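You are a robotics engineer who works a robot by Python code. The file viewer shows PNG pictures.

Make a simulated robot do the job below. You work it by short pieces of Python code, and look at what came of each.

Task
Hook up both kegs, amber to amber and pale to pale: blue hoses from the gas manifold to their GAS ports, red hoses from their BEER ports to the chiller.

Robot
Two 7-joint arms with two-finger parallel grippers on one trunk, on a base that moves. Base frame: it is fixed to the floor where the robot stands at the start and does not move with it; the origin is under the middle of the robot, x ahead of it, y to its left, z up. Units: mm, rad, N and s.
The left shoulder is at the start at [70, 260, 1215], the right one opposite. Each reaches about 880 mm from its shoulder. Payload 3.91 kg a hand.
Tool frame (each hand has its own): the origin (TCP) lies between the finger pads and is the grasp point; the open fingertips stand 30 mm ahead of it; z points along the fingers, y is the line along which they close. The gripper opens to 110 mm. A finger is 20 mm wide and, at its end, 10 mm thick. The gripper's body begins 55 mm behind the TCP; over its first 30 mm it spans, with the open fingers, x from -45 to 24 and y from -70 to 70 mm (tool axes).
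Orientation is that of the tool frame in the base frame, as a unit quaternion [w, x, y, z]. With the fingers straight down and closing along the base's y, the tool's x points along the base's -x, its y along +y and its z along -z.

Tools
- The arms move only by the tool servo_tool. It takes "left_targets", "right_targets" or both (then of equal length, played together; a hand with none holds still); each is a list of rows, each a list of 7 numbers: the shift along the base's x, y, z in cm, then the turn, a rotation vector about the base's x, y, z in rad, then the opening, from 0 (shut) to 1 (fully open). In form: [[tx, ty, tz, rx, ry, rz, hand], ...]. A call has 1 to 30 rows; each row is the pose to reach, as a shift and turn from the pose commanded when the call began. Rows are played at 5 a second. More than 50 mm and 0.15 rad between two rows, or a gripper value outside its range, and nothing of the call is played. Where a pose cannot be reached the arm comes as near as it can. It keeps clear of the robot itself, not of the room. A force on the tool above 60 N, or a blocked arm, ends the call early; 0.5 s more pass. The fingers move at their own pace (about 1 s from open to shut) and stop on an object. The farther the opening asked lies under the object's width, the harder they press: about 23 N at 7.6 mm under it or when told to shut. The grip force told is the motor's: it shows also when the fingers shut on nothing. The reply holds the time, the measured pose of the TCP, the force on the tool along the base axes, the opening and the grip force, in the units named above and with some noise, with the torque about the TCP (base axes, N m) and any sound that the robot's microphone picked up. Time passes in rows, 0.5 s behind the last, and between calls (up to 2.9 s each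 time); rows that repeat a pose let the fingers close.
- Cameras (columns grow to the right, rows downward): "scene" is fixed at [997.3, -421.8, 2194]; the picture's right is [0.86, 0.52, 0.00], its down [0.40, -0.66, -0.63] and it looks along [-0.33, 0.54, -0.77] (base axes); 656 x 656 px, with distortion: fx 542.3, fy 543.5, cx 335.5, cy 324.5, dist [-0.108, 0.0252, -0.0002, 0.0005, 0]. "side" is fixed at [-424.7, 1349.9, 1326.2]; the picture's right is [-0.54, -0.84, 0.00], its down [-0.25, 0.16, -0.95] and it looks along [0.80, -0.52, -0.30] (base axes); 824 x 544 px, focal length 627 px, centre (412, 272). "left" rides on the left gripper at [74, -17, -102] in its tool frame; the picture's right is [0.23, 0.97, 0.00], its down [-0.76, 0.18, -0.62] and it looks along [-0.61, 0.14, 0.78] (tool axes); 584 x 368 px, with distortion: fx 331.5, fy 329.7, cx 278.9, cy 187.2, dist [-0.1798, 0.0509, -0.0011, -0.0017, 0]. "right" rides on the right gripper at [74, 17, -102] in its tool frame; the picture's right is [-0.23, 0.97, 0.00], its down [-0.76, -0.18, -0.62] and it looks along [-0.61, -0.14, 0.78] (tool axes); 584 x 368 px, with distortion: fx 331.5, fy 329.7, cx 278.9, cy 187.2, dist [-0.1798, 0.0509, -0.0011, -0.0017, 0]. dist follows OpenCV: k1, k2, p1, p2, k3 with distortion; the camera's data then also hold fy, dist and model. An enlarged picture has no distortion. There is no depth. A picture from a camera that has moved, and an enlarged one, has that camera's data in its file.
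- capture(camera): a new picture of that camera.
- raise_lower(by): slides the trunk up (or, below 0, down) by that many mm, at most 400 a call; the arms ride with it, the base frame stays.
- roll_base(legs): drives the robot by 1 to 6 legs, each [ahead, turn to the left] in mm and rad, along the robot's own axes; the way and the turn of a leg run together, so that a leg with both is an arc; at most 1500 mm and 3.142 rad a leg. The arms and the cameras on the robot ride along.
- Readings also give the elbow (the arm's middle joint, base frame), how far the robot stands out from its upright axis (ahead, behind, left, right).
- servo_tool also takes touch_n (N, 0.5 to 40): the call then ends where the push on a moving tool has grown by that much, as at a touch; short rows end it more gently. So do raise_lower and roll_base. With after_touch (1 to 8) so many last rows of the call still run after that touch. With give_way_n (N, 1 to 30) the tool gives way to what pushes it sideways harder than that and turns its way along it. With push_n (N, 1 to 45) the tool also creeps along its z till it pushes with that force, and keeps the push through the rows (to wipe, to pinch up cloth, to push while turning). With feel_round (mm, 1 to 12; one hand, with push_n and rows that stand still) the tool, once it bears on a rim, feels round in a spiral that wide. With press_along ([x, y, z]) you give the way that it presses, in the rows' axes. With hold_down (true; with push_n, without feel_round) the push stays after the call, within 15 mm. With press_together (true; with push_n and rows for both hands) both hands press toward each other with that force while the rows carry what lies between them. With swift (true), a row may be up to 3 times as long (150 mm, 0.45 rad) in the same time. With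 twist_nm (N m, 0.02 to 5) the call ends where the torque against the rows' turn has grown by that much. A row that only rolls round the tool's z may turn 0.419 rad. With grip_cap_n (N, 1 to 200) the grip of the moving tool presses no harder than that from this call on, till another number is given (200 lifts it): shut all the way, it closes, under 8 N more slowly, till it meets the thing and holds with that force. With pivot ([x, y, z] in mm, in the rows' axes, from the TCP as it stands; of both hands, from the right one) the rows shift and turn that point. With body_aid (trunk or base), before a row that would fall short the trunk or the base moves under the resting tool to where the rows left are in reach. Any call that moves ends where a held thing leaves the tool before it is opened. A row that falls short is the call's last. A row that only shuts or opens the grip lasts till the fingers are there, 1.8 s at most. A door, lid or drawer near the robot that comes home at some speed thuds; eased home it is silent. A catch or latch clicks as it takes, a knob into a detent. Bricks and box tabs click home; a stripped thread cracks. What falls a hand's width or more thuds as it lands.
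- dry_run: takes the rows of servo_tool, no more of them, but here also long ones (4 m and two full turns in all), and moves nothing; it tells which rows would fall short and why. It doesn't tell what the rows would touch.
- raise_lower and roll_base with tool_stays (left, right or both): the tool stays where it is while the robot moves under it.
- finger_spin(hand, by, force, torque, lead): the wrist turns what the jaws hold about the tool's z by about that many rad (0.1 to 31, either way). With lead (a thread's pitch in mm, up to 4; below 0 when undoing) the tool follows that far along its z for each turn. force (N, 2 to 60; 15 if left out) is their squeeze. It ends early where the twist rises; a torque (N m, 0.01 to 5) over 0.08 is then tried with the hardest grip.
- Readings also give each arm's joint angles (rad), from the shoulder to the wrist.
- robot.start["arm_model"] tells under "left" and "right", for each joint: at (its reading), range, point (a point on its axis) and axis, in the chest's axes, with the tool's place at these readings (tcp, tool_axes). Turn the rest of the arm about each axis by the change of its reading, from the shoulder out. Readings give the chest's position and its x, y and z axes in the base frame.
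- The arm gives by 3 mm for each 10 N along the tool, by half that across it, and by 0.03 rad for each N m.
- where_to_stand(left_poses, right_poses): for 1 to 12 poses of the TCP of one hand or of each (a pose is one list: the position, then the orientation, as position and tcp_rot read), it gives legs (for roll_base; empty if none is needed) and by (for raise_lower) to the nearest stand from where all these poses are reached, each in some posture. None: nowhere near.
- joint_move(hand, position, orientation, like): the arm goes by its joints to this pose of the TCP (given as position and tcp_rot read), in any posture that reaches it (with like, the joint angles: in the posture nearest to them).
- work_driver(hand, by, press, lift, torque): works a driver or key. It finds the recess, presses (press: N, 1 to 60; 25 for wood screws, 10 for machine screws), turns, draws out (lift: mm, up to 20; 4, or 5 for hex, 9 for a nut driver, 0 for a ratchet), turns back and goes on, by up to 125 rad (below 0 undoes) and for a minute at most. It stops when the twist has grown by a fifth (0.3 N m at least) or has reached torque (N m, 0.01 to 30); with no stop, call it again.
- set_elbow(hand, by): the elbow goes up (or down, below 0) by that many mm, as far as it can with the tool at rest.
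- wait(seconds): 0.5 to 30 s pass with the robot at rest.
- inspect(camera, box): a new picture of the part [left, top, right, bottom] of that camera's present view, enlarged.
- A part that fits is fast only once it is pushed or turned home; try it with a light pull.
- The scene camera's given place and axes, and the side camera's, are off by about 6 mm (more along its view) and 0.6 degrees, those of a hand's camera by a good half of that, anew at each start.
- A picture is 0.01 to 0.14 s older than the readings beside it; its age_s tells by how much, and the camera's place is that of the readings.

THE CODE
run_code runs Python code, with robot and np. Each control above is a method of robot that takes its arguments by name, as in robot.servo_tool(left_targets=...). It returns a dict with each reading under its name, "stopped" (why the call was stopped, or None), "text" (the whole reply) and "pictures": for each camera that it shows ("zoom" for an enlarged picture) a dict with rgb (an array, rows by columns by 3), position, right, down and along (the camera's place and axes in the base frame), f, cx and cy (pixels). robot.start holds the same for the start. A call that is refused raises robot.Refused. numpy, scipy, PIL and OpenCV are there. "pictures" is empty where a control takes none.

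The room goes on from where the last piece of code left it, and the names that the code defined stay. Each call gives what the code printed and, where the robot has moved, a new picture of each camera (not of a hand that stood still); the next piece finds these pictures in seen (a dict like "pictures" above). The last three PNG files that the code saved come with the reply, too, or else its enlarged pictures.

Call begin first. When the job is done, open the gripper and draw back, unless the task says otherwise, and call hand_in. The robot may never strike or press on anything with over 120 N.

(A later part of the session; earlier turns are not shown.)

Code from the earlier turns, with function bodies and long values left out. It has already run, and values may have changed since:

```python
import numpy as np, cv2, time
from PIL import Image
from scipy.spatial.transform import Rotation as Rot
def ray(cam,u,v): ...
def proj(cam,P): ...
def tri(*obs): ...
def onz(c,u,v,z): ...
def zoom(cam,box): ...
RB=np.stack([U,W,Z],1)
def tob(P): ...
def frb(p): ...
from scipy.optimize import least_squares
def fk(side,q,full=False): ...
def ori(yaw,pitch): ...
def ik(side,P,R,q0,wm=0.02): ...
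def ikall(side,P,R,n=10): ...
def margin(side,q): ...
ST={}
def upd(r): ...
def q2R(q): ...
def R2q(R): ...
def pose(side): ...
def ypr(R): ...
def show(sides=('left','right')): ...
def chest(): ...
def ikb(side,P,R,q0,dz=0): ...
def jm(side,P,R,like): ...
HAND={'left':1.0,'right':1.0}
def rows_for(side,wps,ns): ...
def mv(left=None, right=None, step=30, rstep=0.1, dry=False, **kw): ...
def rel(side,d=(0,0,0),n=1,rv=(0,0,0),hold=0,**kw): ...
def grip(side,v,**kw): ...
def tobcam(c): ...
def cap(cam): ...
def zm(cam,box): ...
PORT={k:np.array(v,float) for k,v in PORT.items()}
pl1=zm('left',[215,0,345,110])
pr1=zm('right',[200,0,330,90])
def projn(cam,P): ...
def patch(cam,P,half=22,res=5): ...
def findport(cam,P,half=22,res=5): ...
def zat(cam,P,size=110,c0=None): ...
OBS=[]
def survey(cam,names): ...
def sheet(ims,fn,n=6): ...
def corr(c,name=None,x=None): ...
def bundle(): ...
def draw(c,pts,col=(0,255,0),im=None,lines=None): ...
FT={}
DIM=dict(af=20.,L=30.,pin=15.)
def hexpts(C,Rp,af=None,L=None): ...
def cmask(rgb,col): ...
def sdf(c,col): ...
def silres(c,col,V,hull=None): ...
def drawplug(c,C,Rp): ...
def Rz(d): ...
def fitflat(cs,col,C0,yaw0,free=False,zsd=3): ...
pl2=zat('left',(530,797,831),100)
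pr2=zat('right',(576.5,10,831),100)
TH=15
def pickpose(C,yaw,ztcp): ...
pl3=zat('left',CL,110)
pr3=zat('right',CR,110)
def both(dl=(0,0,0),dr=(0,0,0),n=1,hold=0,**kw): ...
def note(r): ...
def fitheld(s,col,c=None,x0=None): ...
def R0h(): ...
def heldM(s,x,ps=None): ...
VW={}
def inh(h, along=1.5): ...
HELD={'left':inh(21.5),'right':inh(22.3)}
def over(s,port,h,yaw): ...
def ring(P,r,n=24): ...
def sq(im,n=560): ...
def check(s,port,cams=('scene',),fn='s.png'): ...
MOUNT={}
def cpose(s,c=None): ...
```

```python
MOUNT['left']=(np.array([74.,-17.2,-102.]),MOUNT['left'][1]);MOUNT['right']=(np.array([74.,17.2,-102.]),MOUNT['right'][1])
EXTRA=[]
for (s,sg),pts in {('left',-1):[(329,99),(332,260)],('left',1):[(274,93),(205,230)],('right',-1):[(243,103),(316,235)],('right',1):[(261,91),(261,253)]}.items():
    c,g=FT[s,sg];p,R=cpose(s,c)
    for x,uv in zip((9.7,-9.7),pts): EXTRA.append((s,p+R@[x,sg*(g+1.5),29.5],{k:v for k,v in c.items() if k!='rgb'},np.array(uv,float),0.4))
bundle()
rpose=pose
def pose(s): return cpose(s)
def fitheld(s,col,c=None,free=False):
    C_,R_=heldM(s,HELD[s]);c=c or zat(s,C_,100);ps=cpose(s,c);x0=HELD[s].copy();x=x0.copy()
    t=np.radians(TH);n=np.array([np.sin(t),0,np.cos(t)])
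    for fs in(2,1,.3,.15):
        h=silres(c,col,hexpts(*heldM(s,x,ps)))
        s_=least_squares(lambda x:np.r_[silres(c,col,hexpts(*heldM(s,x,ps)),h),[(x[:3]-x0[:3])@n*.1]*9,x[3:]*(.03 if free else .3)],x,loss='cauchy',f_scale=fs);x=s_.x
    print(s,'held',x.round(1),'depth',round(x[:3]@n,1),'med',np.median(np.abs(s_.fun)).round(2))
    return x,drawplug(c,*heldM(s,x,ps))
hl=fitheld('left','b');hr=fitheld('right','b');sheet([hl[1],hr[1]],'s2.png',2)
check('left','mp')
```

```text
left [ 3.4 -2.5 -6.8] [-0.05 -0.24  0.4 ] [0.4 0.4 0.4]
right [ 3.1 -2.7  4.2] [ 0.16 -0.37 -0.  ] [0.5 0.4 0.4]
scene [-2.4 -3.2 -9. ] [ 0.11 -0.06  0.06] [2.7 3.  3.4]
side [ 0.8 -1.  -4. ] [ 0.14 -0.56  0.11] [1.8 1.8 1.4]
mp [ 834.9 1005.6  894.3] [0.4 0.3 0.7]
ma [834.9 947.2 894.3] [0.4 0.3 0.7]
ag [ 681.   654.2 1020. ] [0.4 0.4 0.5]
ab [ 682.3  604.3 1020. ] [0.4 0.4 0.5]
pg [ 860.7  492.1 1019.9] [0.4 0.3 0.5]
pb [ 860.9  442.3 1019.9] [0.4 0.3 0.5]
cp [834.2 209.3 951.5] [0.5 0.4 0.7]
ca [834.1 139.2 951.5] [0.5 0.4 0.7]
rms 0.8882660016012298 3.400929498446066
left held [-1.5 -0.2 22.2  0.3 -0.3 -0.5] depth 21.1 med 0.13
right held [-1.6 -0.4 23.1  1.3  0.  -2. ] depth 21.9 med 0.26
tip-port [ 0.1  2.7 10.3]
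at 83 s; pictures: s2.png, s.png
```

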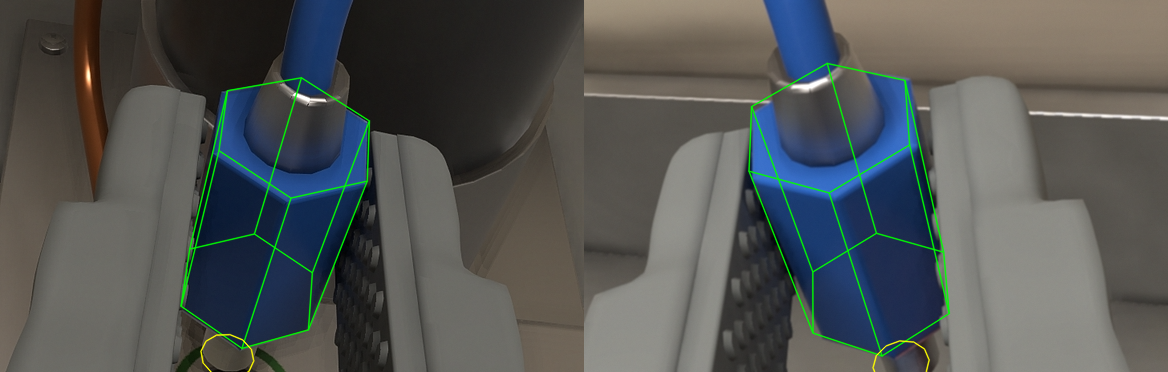

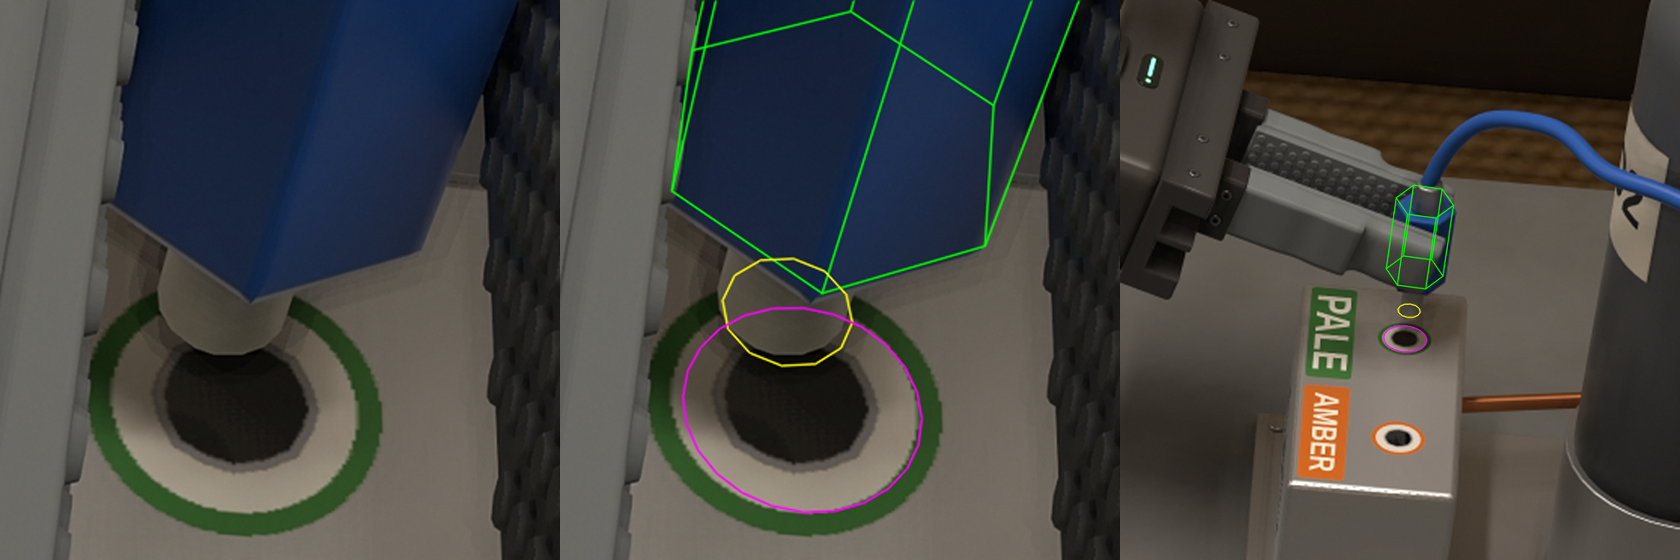

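```python
def tipof(s):
    C_,R_=heldM(s,HELD[s]);return C_+R_[:,0]*(DIM['L']/2+DIM['pin'])
def align(s,port,h,off=(0,0)):
    for i in range(3):
        d=PORT[port]+[off[0],off[1],h]-tipof(s)
        if np.linalg.norm(d[:2])<0.35 and abs(d[2])<0.8: break
        rel(s,d,n=max(1,int(np.ceil(np.linalg.norm(d)/6))),hold=1)
align('left','mp',2.5);check('left','mp');show(['left'])
```

```text
tip-port [-2.1  1.5  2.2]
left [ 811.4 1008.9  935.5] [-4.870e+00  1.504e+01 -1.000e-02] F [-1.3  0.1 -0.7] gap 19.6 23.4 q [ 1.1   0.89 -1.88  0.88  0.46  0.07 -1.42] elb [ 377.  977. 1151.]
base [ 99.9 430.4] 2.4 chest z 1273.4 t 85.3 stopped None
at 85 s; pictures: scene, left, side, s.png
```

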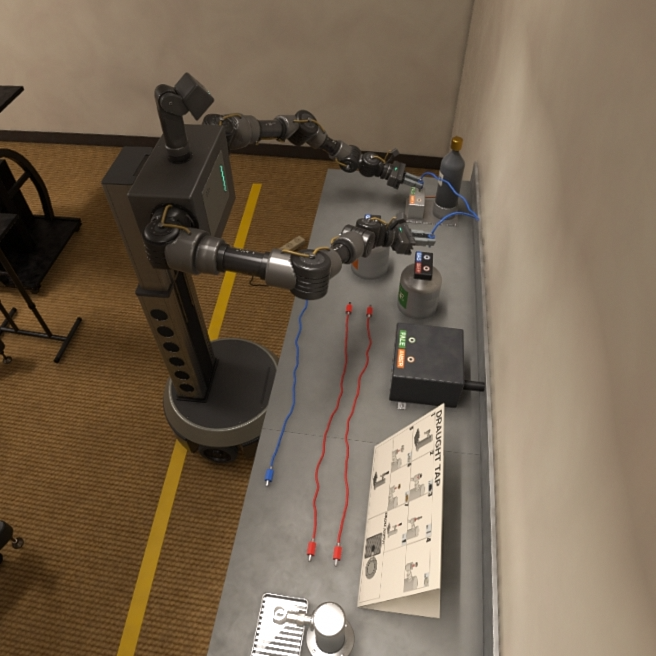

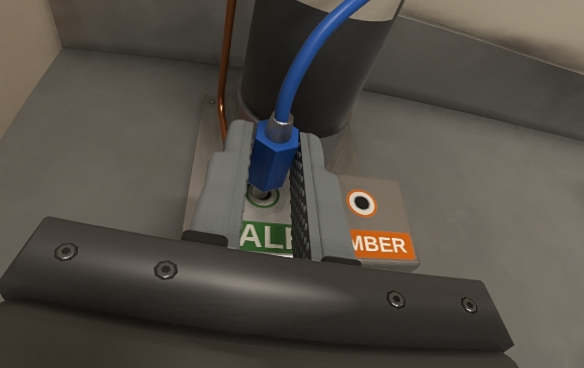

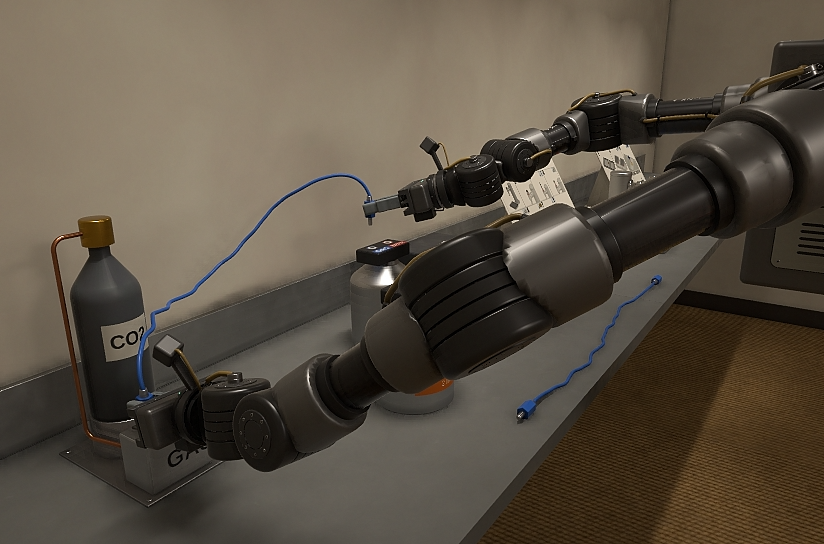

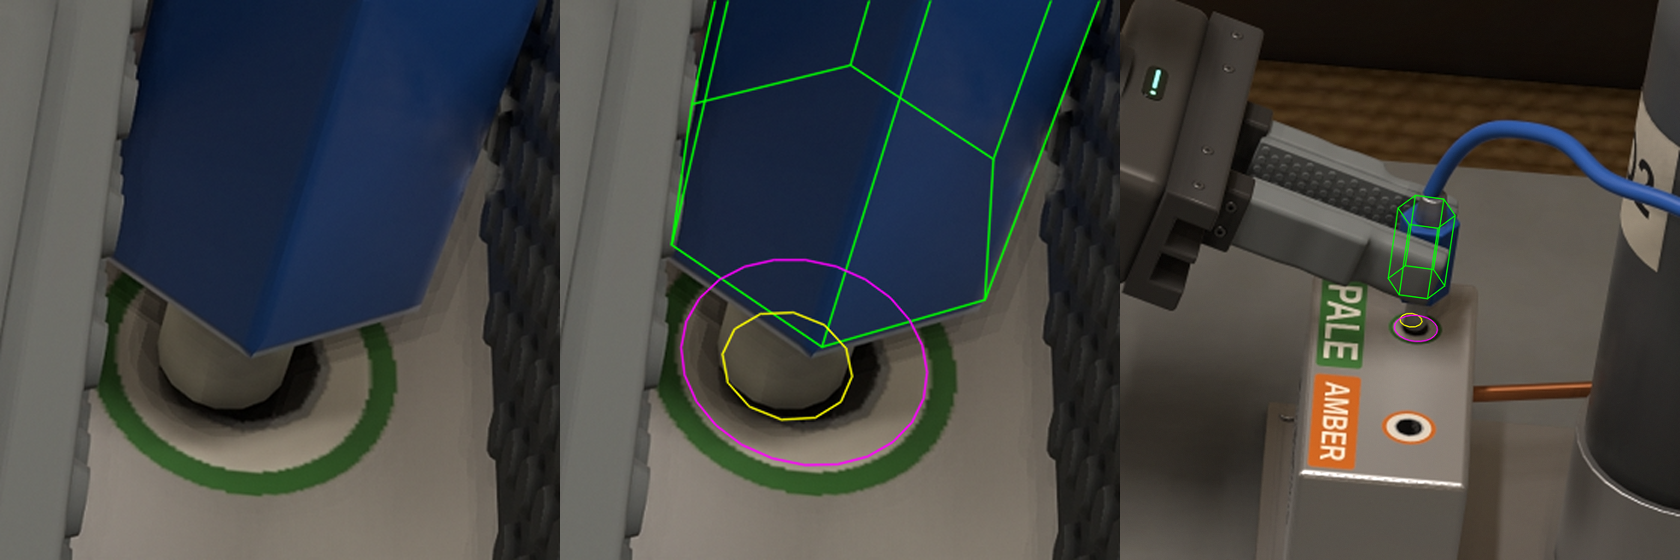

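```python
for d in [(0,0,0),(0,0,0),(1,-.7,1),(0,0,0),(1,-.7,0),(0,0,0)]:
    rel('left',d,hold=1);print(d,(tipof('left')-PORT['mp']).round(1),rpose('left')[0].round(1),ST['left_contact_force'])
```

```text
(0, 0, 0) [-2.1  1.2  2.2] [ 810.8 1008.4  936. ] [0.5, 0.1, -0.1]
(0, 0, 0) [-2.2  1.3  2.2] [ 810.8 1008.4  935.9] [0.9, 0.2, -0.6]
(1, -0.7, 1) [-1.6 -0.7  3.4] [ 812.1 1007.9  937.1] [0.5, 0.4, -0.7]
(0, 0, 0) [-1.5 -0.5  3.8] [ 812.2 1008.1  937.5] [-0.7, 1.0, -0.9]
(1, -0.7, 0) [1.2 1.  3.7] [ 811.3 1007.7  936.4] [-0.9, 0.8, 0.6]
(0, 0, 0) [1.1 0.9 3.8] [ 811.4 1007.5  936.4] [0.0, -0.5, 0.0]
at 89 s; pictures: scene, side
```

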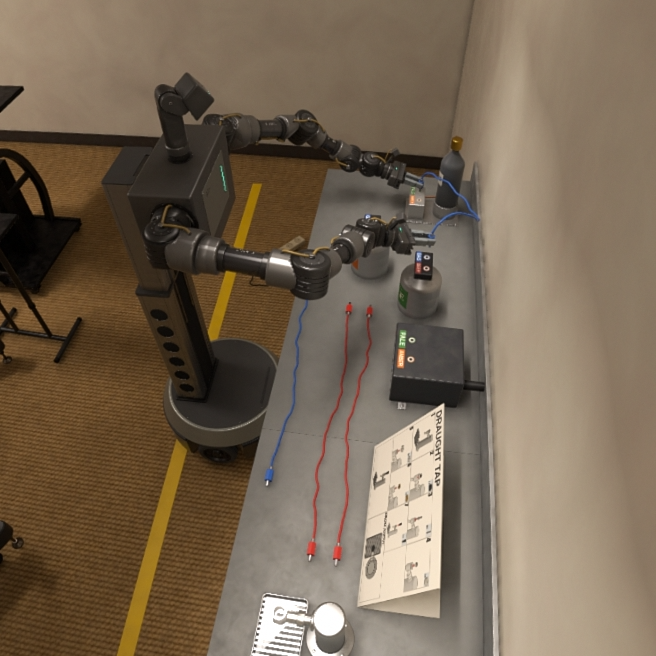

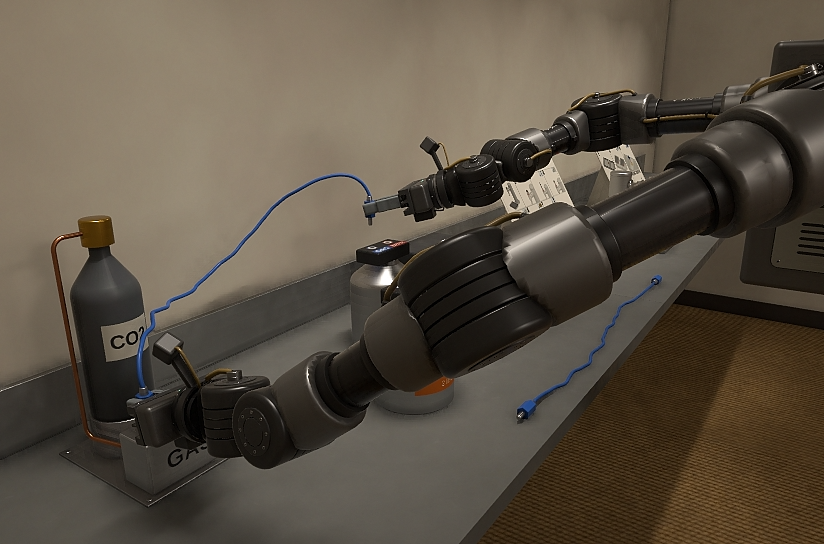

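```python
def seeport(s,n):
    c=zat(s,PORT[n],80);Q,sc,im=findport(corr(c),PORT[n],half=14,res=10);return Q-PORT[n],sc
for d in [(0,0,0),(0,0,.5),(0,0,-.5),(0,0,.5),(0,0,-.5)]:
    if any(d): rel('left',d,hold=1)
    e,sc=seeport('left','ma');t=tipof('left')-PORT['mp']
    print(d,'cam-based',t.round(1),'port seen off',e.round(1),round(sc,2),'true',(t-e).round(1),'reading',rpose('left')[0].round(1))
```

```text
(0, 0, 0) cam-based [1.1 0.9 3.8] port seen off [1.4 0.1 0. ] 0.9 true [-0.3  0.8  3.8] reading [ 811.4 1007.5  936.4]
(0, 0, 0.5) cam-based [1.4 1.  4.2] port seen off [1.9 0.  0. ] 0.9 true [-0.5  1.   4.2] reading [ 811.6 1007.8  936.8]
(0, 0, -0.5) cam-based [ 0.5 -1.3  4.2] port seen off [ 0.2 -2.2  0. ] 0.9 true [0.3 0.9 4.2] reading [ 813.9 1006.9  936.3]
(0, 0, 0.5) cam-based [ 0.5 -1.4  4.1] port seen off [ 0.2 -1.9  0. ] 0.9 true [0.3 0.5 4.1] reading [ 814.  1006.7  936.3]
(0, 0, -0.5) cam-based [ 0.6 -1.4  4.1] port seen off [ 0.3 -1.9  0. ] 0.9 true [0.3 0.5 4.1] reading [ 814.  1006.7  936.2]
at 91 s; pictures: scene, side, 200_zoom.png, 205_zoom.png, 210_zoom.png
```

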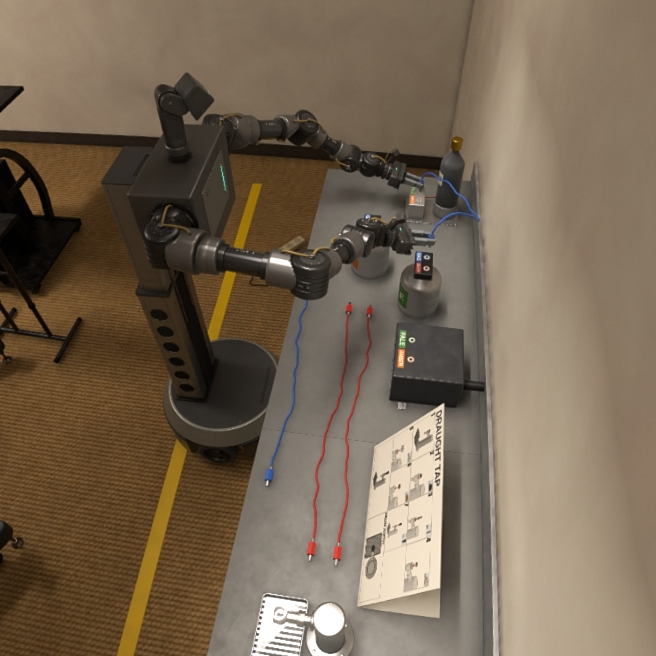

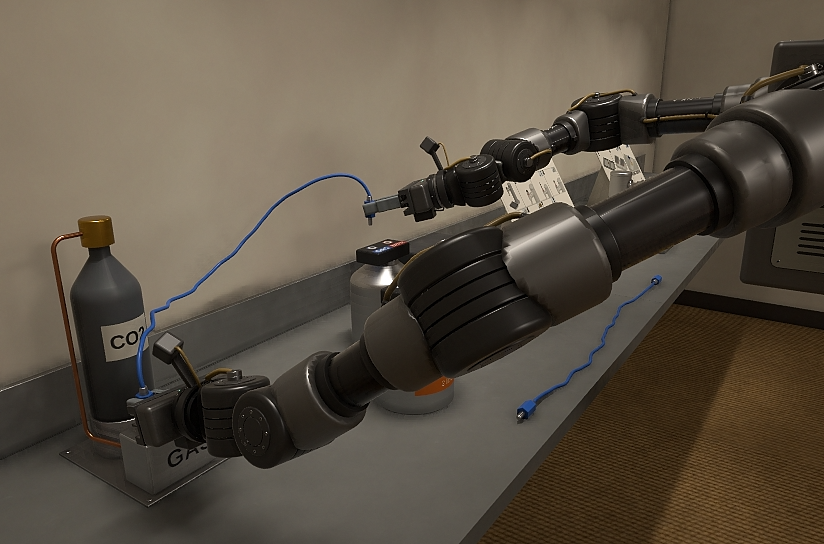

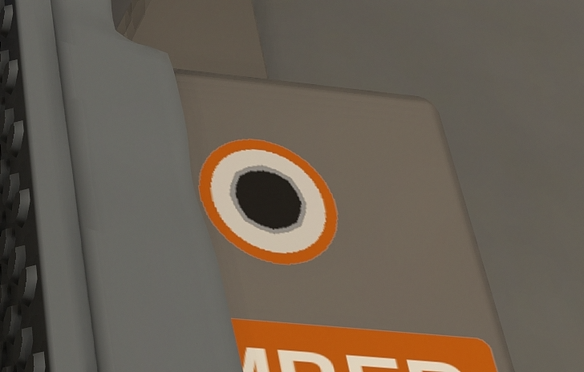

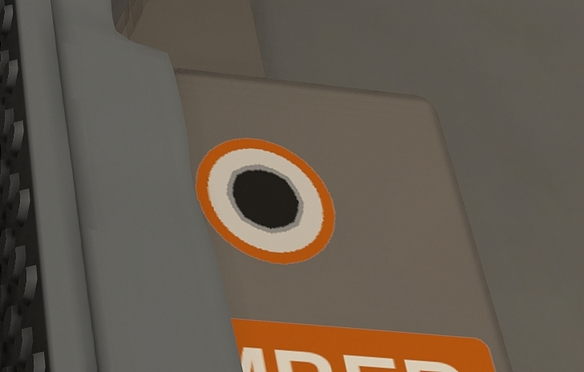

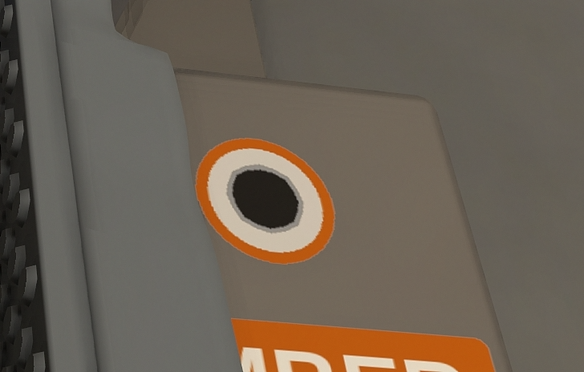

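```python
def pose(s):
    p1,R1=cpose(s);p2,R2=rpose(s);return (p1+p2)/2,Rot.from_matrix([R1,R2]).mean().as_matrix()
def stat(s,port):
    print(s,port,'tip-port',(tipof(s)-PORT[port]).round(1),'F',(RB.T@np.array(ST[s+'_contact_force'])).round(1),'M',(RB.T@np.array(ST[s+'_moment'])).round(2),'gap',ST[s+'_finger_gap'])
rel('left',(0,-.5,0))
rel('left',(0,0,-22),n=20,touch_n=7);stat('left','mp');check('left','mp')
```

```text
>> stopped in row 11 (left hand): the force on the tool changed by as much as was asked; the commanded pose now lies on the row's line, as far along as the tool got
left mp tip-port [-1.6 -0.4 -5.5] F [-2.   0.4  0.4] M [-0.01  0.09  0.01] gap 19.6
tip-port [-1.6 -0.4 -5.5]
at 94 s; pictures: scene, left, side, s.png
```

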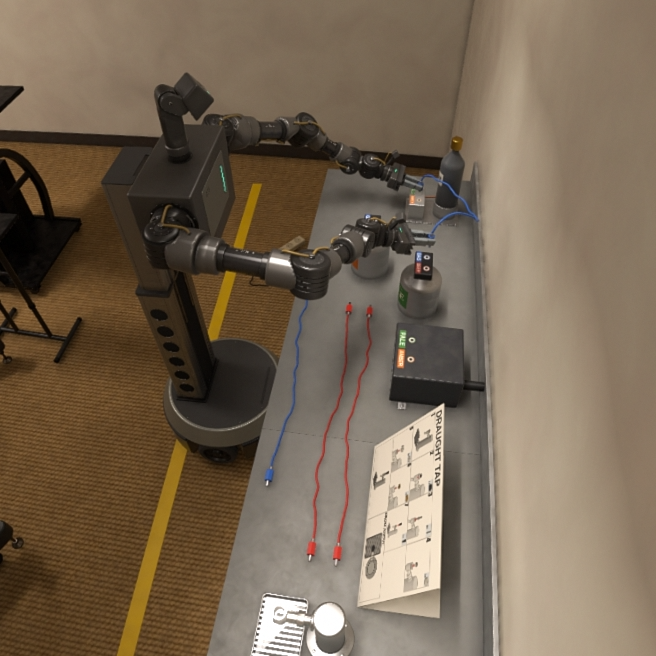

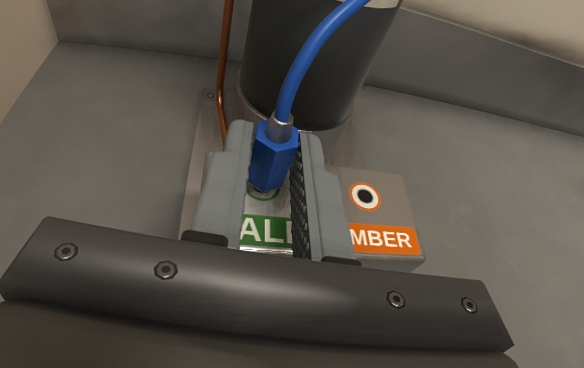

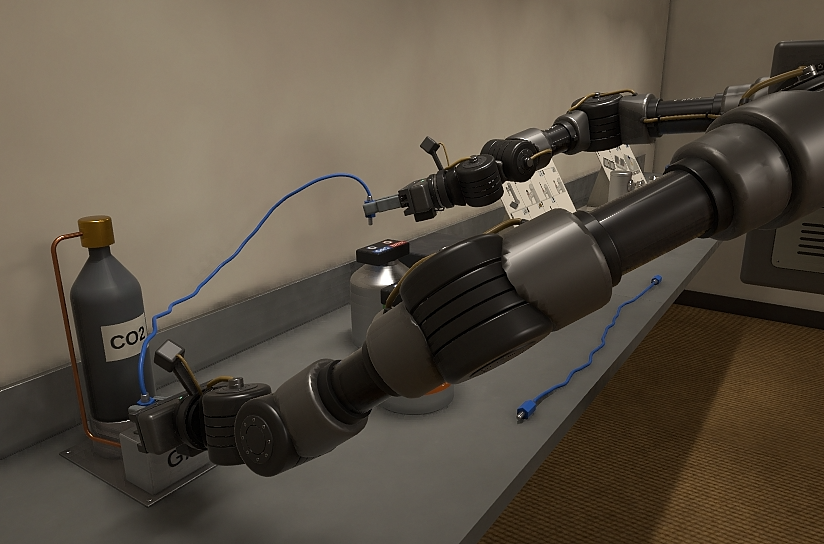

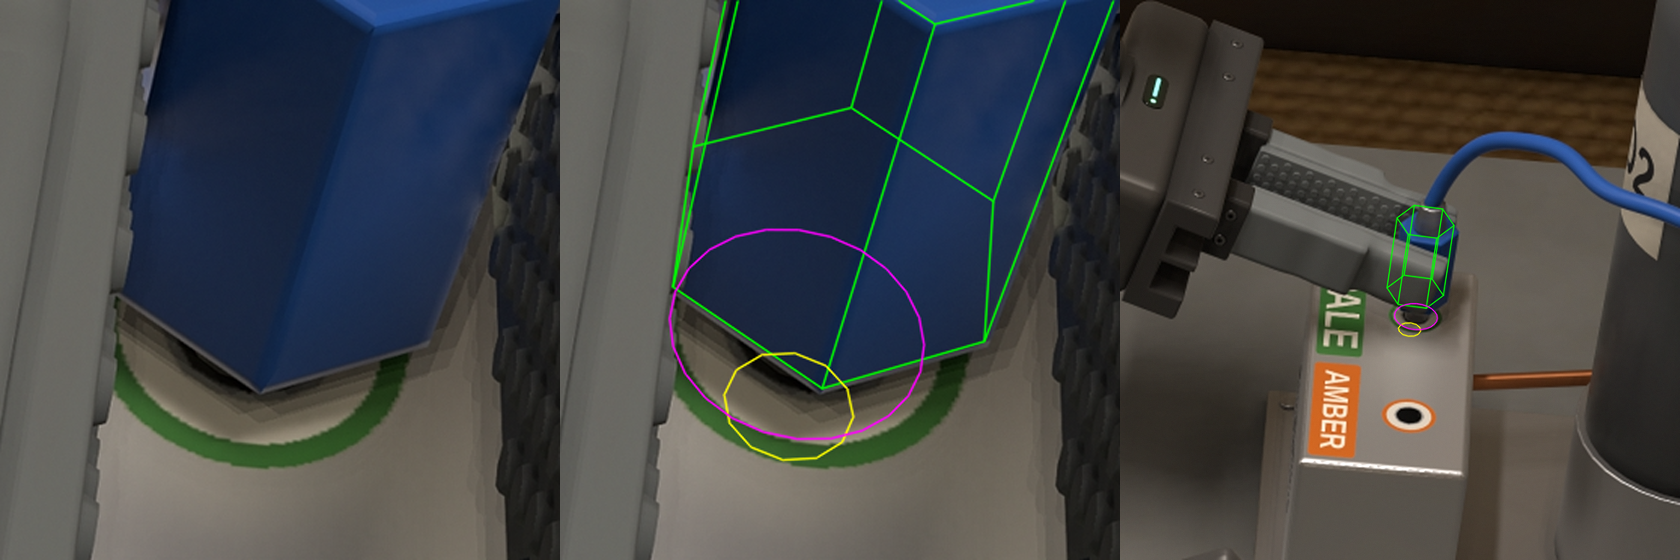

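```python
def Fb(s): return RB.T@np.array(ST[s+'_contact_force'])
for i in range(11):
    rel('left',(0,0,-1.5),hold=2);stat('left','mp')
    if Fb('left')[2]>20 or np.linalg.norm(Fb('left')[:2])>10: break
check('left','mp')
```

```text
left mp tip-port [-1.6 -0.4 -5.5] F [-4.2  0.1  1.2] M [0.03 0.18 0.01] gap 19.6
left mp tip-port [-1.3 -0.4 -6.3] F [-4.7  0.5  3.8] M [0.03 0.14 0.  ] gap 19.6
left mp tip-port [-1.4 -1.  -7.8] F [-5.3  0.6  4.5] M [-0.02  0.14 -0.04] gap 19.6
left mp tip-port [-1.7 -1.  -8.1] F [-4.8  0.8  4.1] M [ 0.03  0.03 -0.04] gap 19.6
left mp tip-port [-0.2 -0.3 -8.8] F [-4.3  0.7  6.6] M [ 0.04  0.01 -0.01] gap 19.6
left mp tip-port [-0.8 -0.4 -9.1] F [-3.5  0.1  8.2] M [ 0.02 -0.03 -0.02] gap 19.6
left mp tip-port [-1.5 -1.  -9.5] F [-3.6  1.1 10. ] M [ 0.   -0.07 -0.02] gap 19.6
left mp tip-port [-1.3 -0.8 -9.4] F [-3.9  0.  12.1] M [ 0.01 -0.11 -0.01] gap 19.6
left mp tip-port [-1.4 -0.5 -9.5] F [-4.3  0.  12.8] M [-0.01 -0.17 -0.01] gap 19.6
left mp tip-port [-1.4 -0.6 -9.8] F [-4.3  0.4 14.2] M [ 0.   -0.17 -0.03] gap 19.6
left mp tip-port [-1.1 -0.8 -9.7] F [-3.8  1.4 15.9] M [-0.02 -0.17 -0.04] gap 19.6
tip-port [-1.1 -0.8 -9.7]
at 101 s; pictures: scene, left, side, s.png
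```

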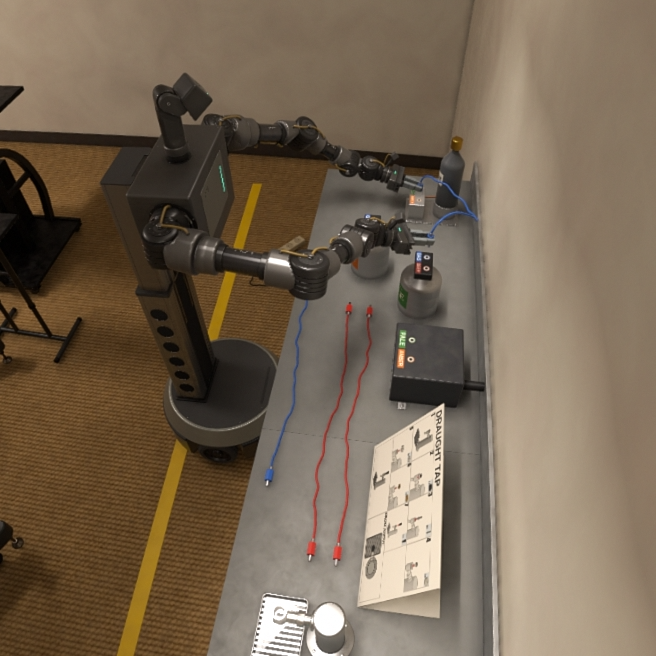

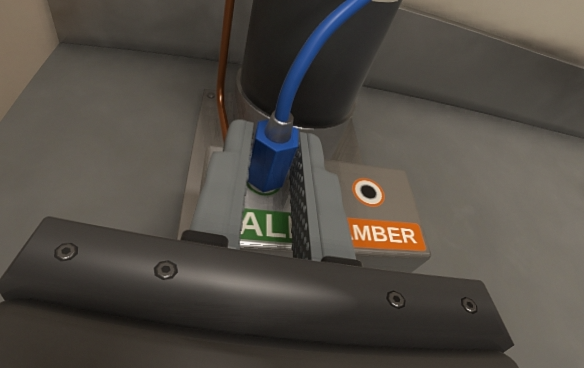

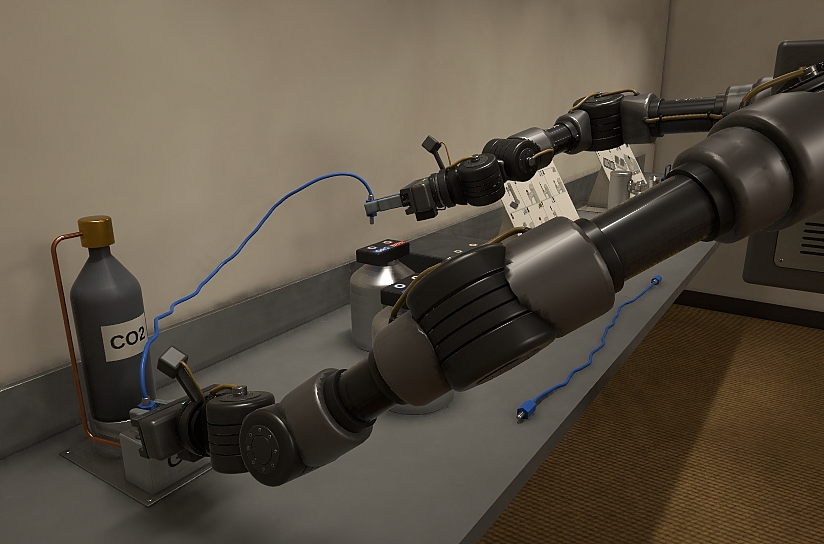

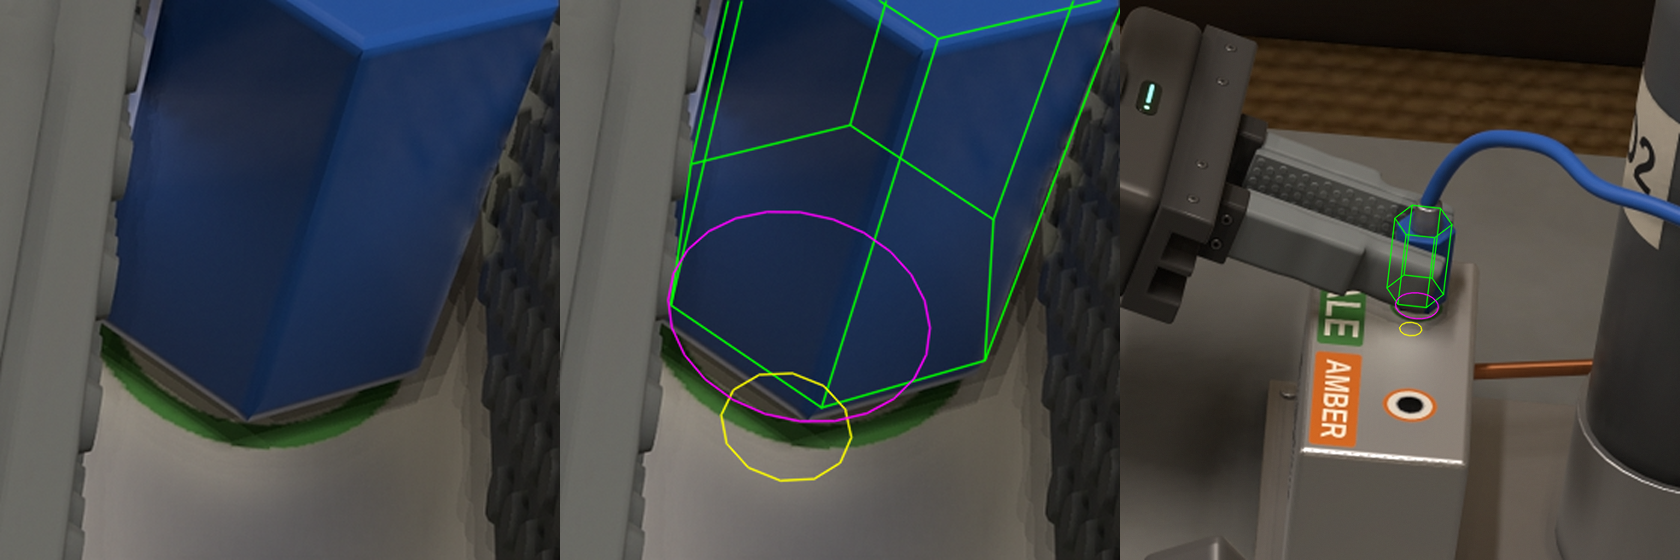

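```python
r=upd(robot.wait(seconds=0.6));show();stat('left','mp');print(r['text'])
c=zat('left',PORT['mp']+[0,0,10],110);Image.fromarray(c['rgb']).save('a.png')
c=zat('scene',PORT['mp']+[0,0,10],36);Image.fromarray(c['rgb']).save('b.png')
c=zat('side',PORT['mp']+[0,0,10],90);Image.fromarray(c['rgb']).save('c.png')
```

```text
left [ 811.6 1006.5  923.1] [-4.79 13.81 -0.24] F [-3.3  0.1 15.8] gap 19.6 23.4 q [ 1.05  0.84 -1.84  0.78  0.5   0.1  -1.4 ] elb [ 380.  966. 1127.]
right [ 840.9  482.8 1103.3] [20.06 15.21 -0.09] F [ 0.2 -0.7 -1.1] gap 19.7 23.2 q [ 1.5   0.19 -1.8   1.41 -0.14 -0.88 -1.28] elb [ 555.  149. 1238.]
base [ 99.9 430.4] 2.4 chest z 1275.4 t 101.8 stopped None
left mp tip-port [-1.1 -0.8 -9.7] F [-3.3  0.1 15.8] M [-0.01 -0.22  0.  ] gap 19.6
t: 101.8
left_position: [348.1, 1245.4, 922.4]
left_tcp_rot: [-0.101, 0.777, 0.125, 0.609]
left_contact_force: [-3.1, -1.2, 15.8]
left_mean force: [-4.07, -1.24, 15.8]
left_moment: [0.08, -0.2, 0.0]
left_finger_gap: 19.6
left_grip_force: 23.4
left_joint angles: [1.047, 0.843, -1.845, 0.782, 0.501, 0.101, -1.403]
left_elbow: [-32.7, 1037.7, 1127.2]
right_position: [582.0, 775.8, 1103.3]
right_tcp_rot: [-0.225, 0.738, 0.293, 0.564]
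right_contact_force: [0.5, -0.6, -1.1]
right_mean force: [0.08, -0.06, -0.3]
right_moment: [-0.02, 0.0, 0.03]
right_finger_gap: 19.7
right_grip_force: 23.2
right_joint angles: [1.503, 0.188, -1.805, 1.414, -0.138, -0.883, -1.278]
right_elbow: [450.8, 356.0, 1237.9]
trunk travel left (down, up): [-784.0, 156.0]
robot x, y, heading: [-78.5, 434.8, 0.449]
stands out: [780.0, 284.0, 622.0, 376.0]
chest position: [-83.0, 432.1, 1275.4]
chest axes: [[0.9021, 0.4316, 0.0024], [-0.4316, 0.9021, 0.0012], [-0.0016, -0.0022, 1.0]]
at 102 s; pictures: scene, side, a.png, b.png, c.png
```

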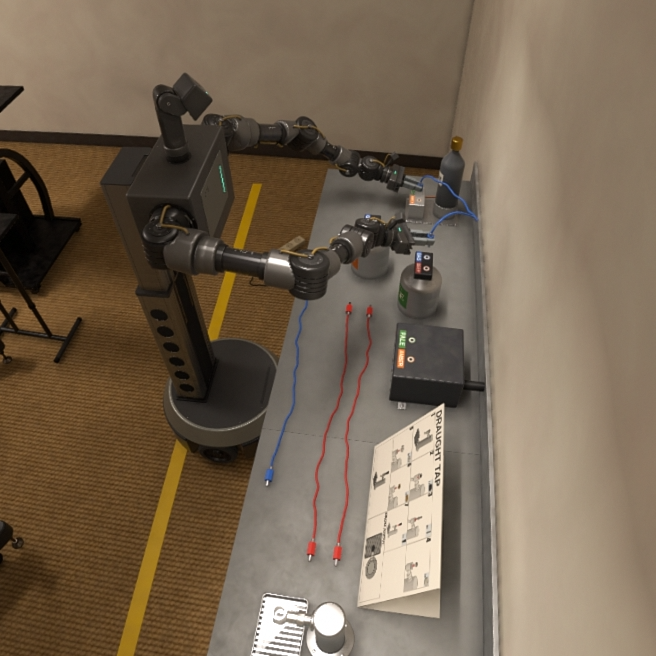

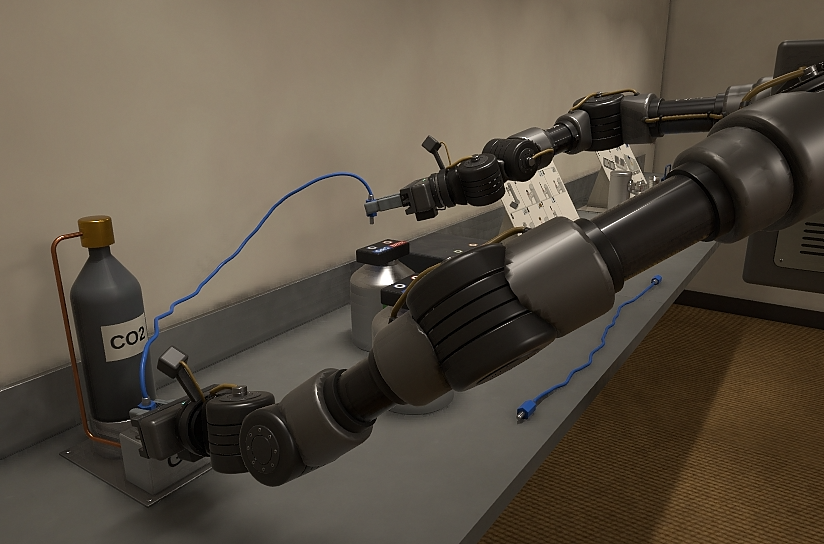

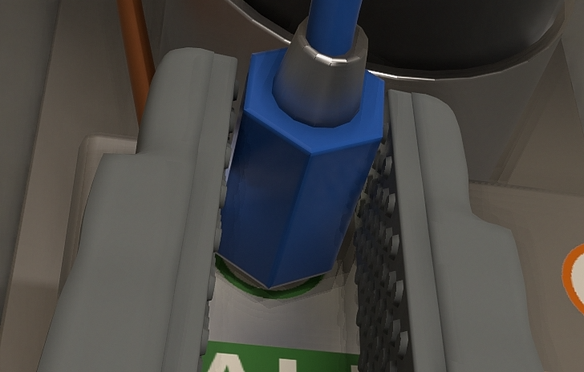

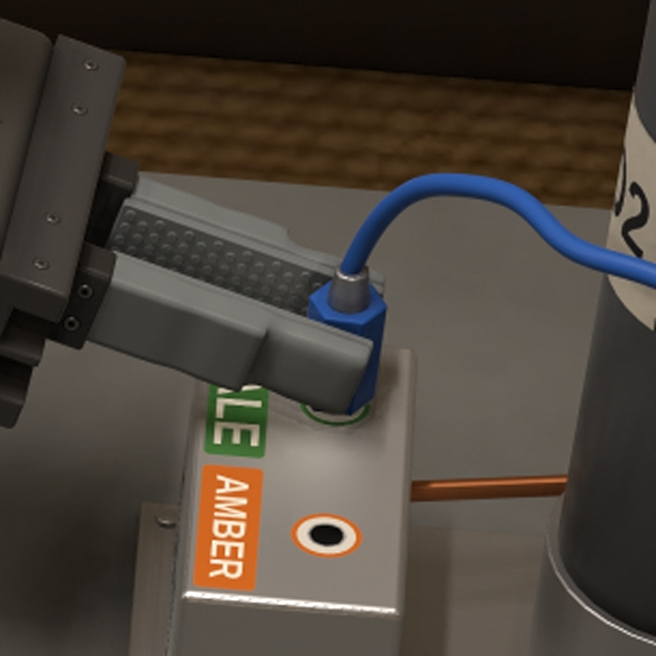

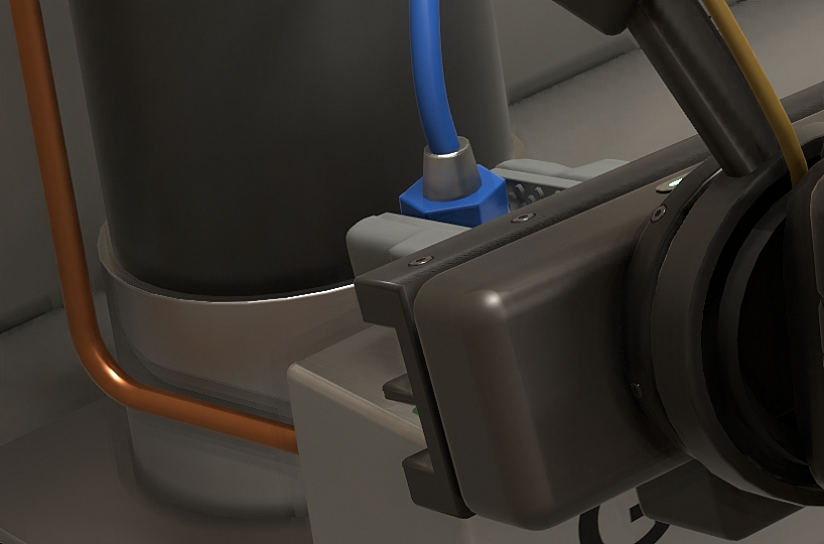

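```python
for i in range(10):
    F=np.array(ST.get('left_mean force',ST['left_contact_force']));F=RB.T@F
    d=np.clip(F[:2]*0.25,-1,1)
    rel('left',(d[0],d[1],-1.5),hold=2);stat('left','mp')
    if Fb('left')[2]>27 or np.linalg.norm(Fb('left')[:2])>10: break
show(['left']);check('left','mp')
```

```text
>> heard: snap
left mp tip-port [ -1.1  -1.3 -13.9] F [-3.6  1.5 11.6] M [-0.01 -0.09  0.  ] gap 19.6
left mp tip-port [ -1.1  -1.1 -14.4] F [-2.1  0.7 14.7] M [-0.06 -0.17  0.  ] gap 19.6
left mp tip-port [ -1.2  -1.  -14.1] F [-0.   2.4 18.1] M [-0.02 -0.23  0.05] gap 19.6
left mp tip-port [ -0.8  -1.1 -14. ] F [ 0.2  0.7 19.1] M [-0.07 -0.25  0.02] gap 19.6
left mp tip-port [ -0.3  -1.4 -14.1] F [-0.8 -0.6 21.1] M [-0.05 -0.31  0.01] gap 19.6
left mp tip-port [ -0.9  -0.9 -13.7] F [ 1.1 -0.  22.7] M [-0.08 -0.36 -0.07] gap 19.6
left mp tip-port [ -0.7  -0.9 -14. ] F [-2.2 -0.8 23.7] M [-0.1  -0.41  0.  ] gap 19.6
left mp tip-port [ -1.1  -0.8 -14.4] F [ 0.2  0.6 24.5] M [-0.08 -0.53  0.01] gap 19.6
left mp tip-port [ -0.8  -0.3 -16.3] F [-0.  -0.3 25. ] M [-0.05 -0.59  0.  ] gap 19.6
left mp tip-port [  0.4  -0.6 -18.1] F [-0.9 -0.4 25. ] M [-0.05 -0.62 -0.05] gap 19.6
left [ 812.2 1006.8  914.2] [-4.73 12.53 -0.21] F [-0.9 -0.4 25. ] gap 19.6 23.1 q [ 1.    0.8  -1.82  0.7   0.54  0.14 -1.39] elb [ 380.  954. 1116.]
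base [ 99.9 430.4] 2.4 chest z 1273.7 t 108.8 stopped None
tip-port [  0.4  -0.6 -18.1]
at 109 s; pictures: scene, left, side, s.png
```

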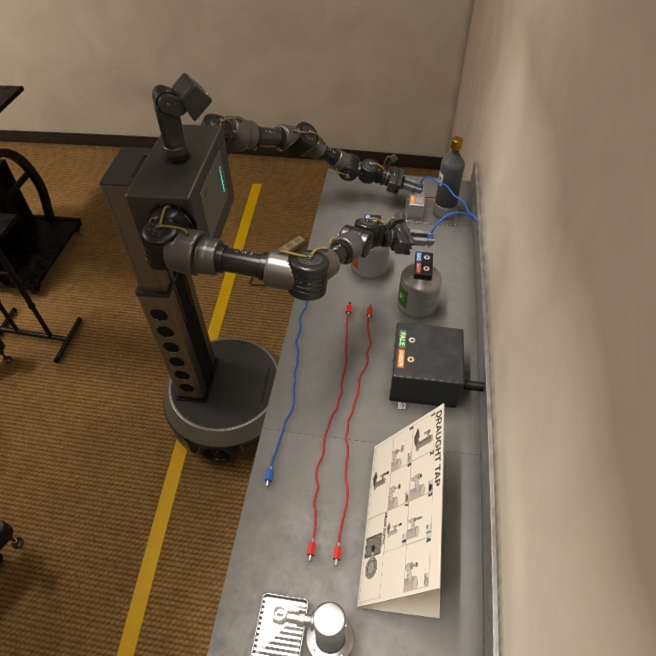

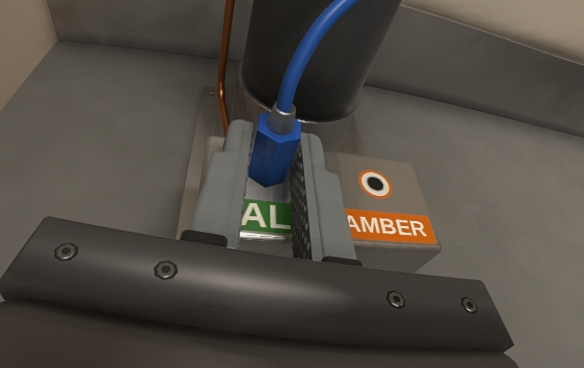

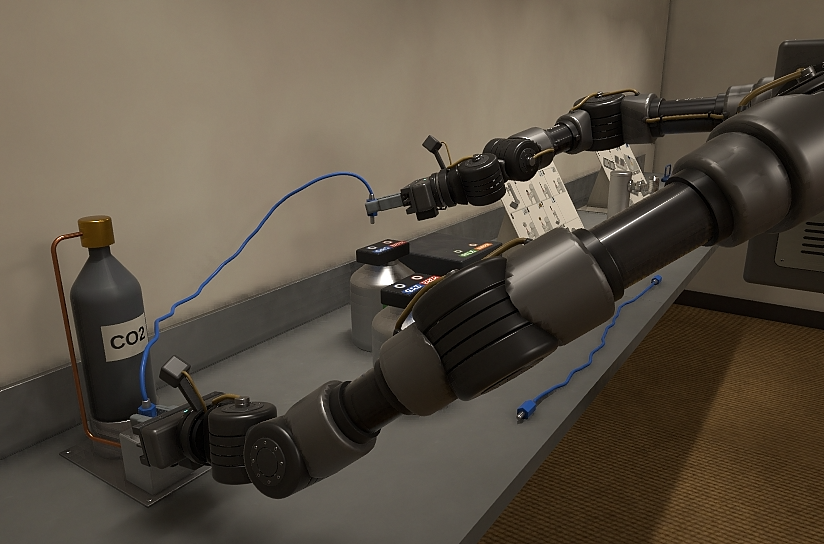

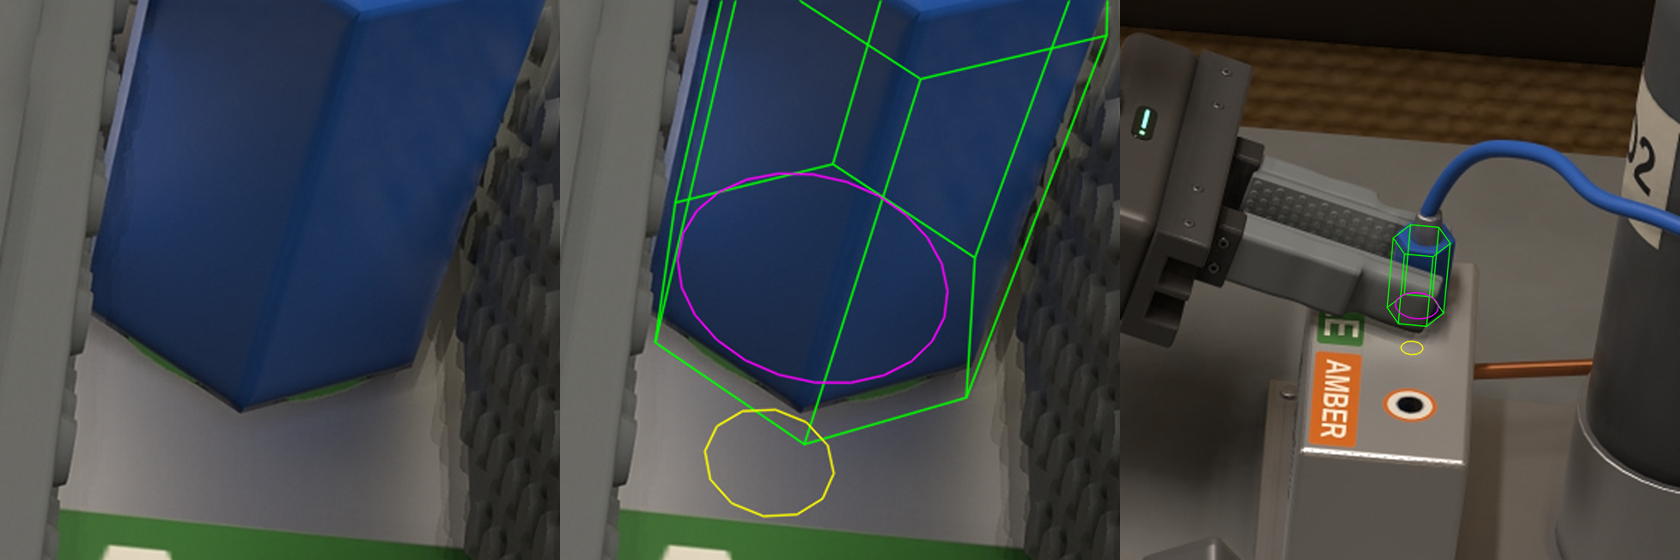

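```python
def Fm(s): return RB.T@np.array(ST.get(s+'_mean force',ST[s+'_contact_force']))
def goforce(s,port,fz,maxn=14,tol=1.2):
    for i in range(maxn):
        F=Fm(s)
        if abs(F[2]-fz)<tol and np.linalg.norm(F[:2])<2.5: break
        d=np.clip(F[:2]*0.25,-1.2,1.2);dz=np.clip((F[2]-fz)*0.5,-2,3)
        rel(s,(d[0],d[1],dz),hold=2);stat(s,port)
goforce('left','mp',-4.5);print(Fm('left'))
```

```text
left mp tip-port [  0.   -1.1 -17.9] F [ 0.4 -0.5 20.3] M [-0.06 -0.55  0.02] gap 19.6
left mp tip-port [  0.4  -1.4 -18.2] F [ 0.1 -0.1 15.6] M [-0.1  -0.51 -0.01] gap 19.6
left mp tip-port [  0.1  -1.  -18.4] F [ 0.4 -0.5 11.2] M [-0.04 -0.44  0.01] gap 19.6
left mp tip-port [ -0.   -0.7 -18.7] F [2.1 1.5 8.5] M [-0.01 -0.39  0.01] gap 19.6
left mp tip-port [ -0.2  -1.5 -18.8] F [1.1 0.7 4.4] M [-0.01 -0.27  0.  ] gap 19.6
left mp tip-port [ -0.3  -1.6 -18.1] F [1.9 0.8 0.4] M [-0.   -0.18  0.  ] gap 19.6
left mp tip-port [ -0.2  -1.3 -18.3] F [-0.3 -1.2 -4.1] M [-0.05 -0.07 -0.04] gap 19.6
[ 0.44882558 -0.8792358  -3.68      ]
at 114 s; pictures: scene, right, side
```

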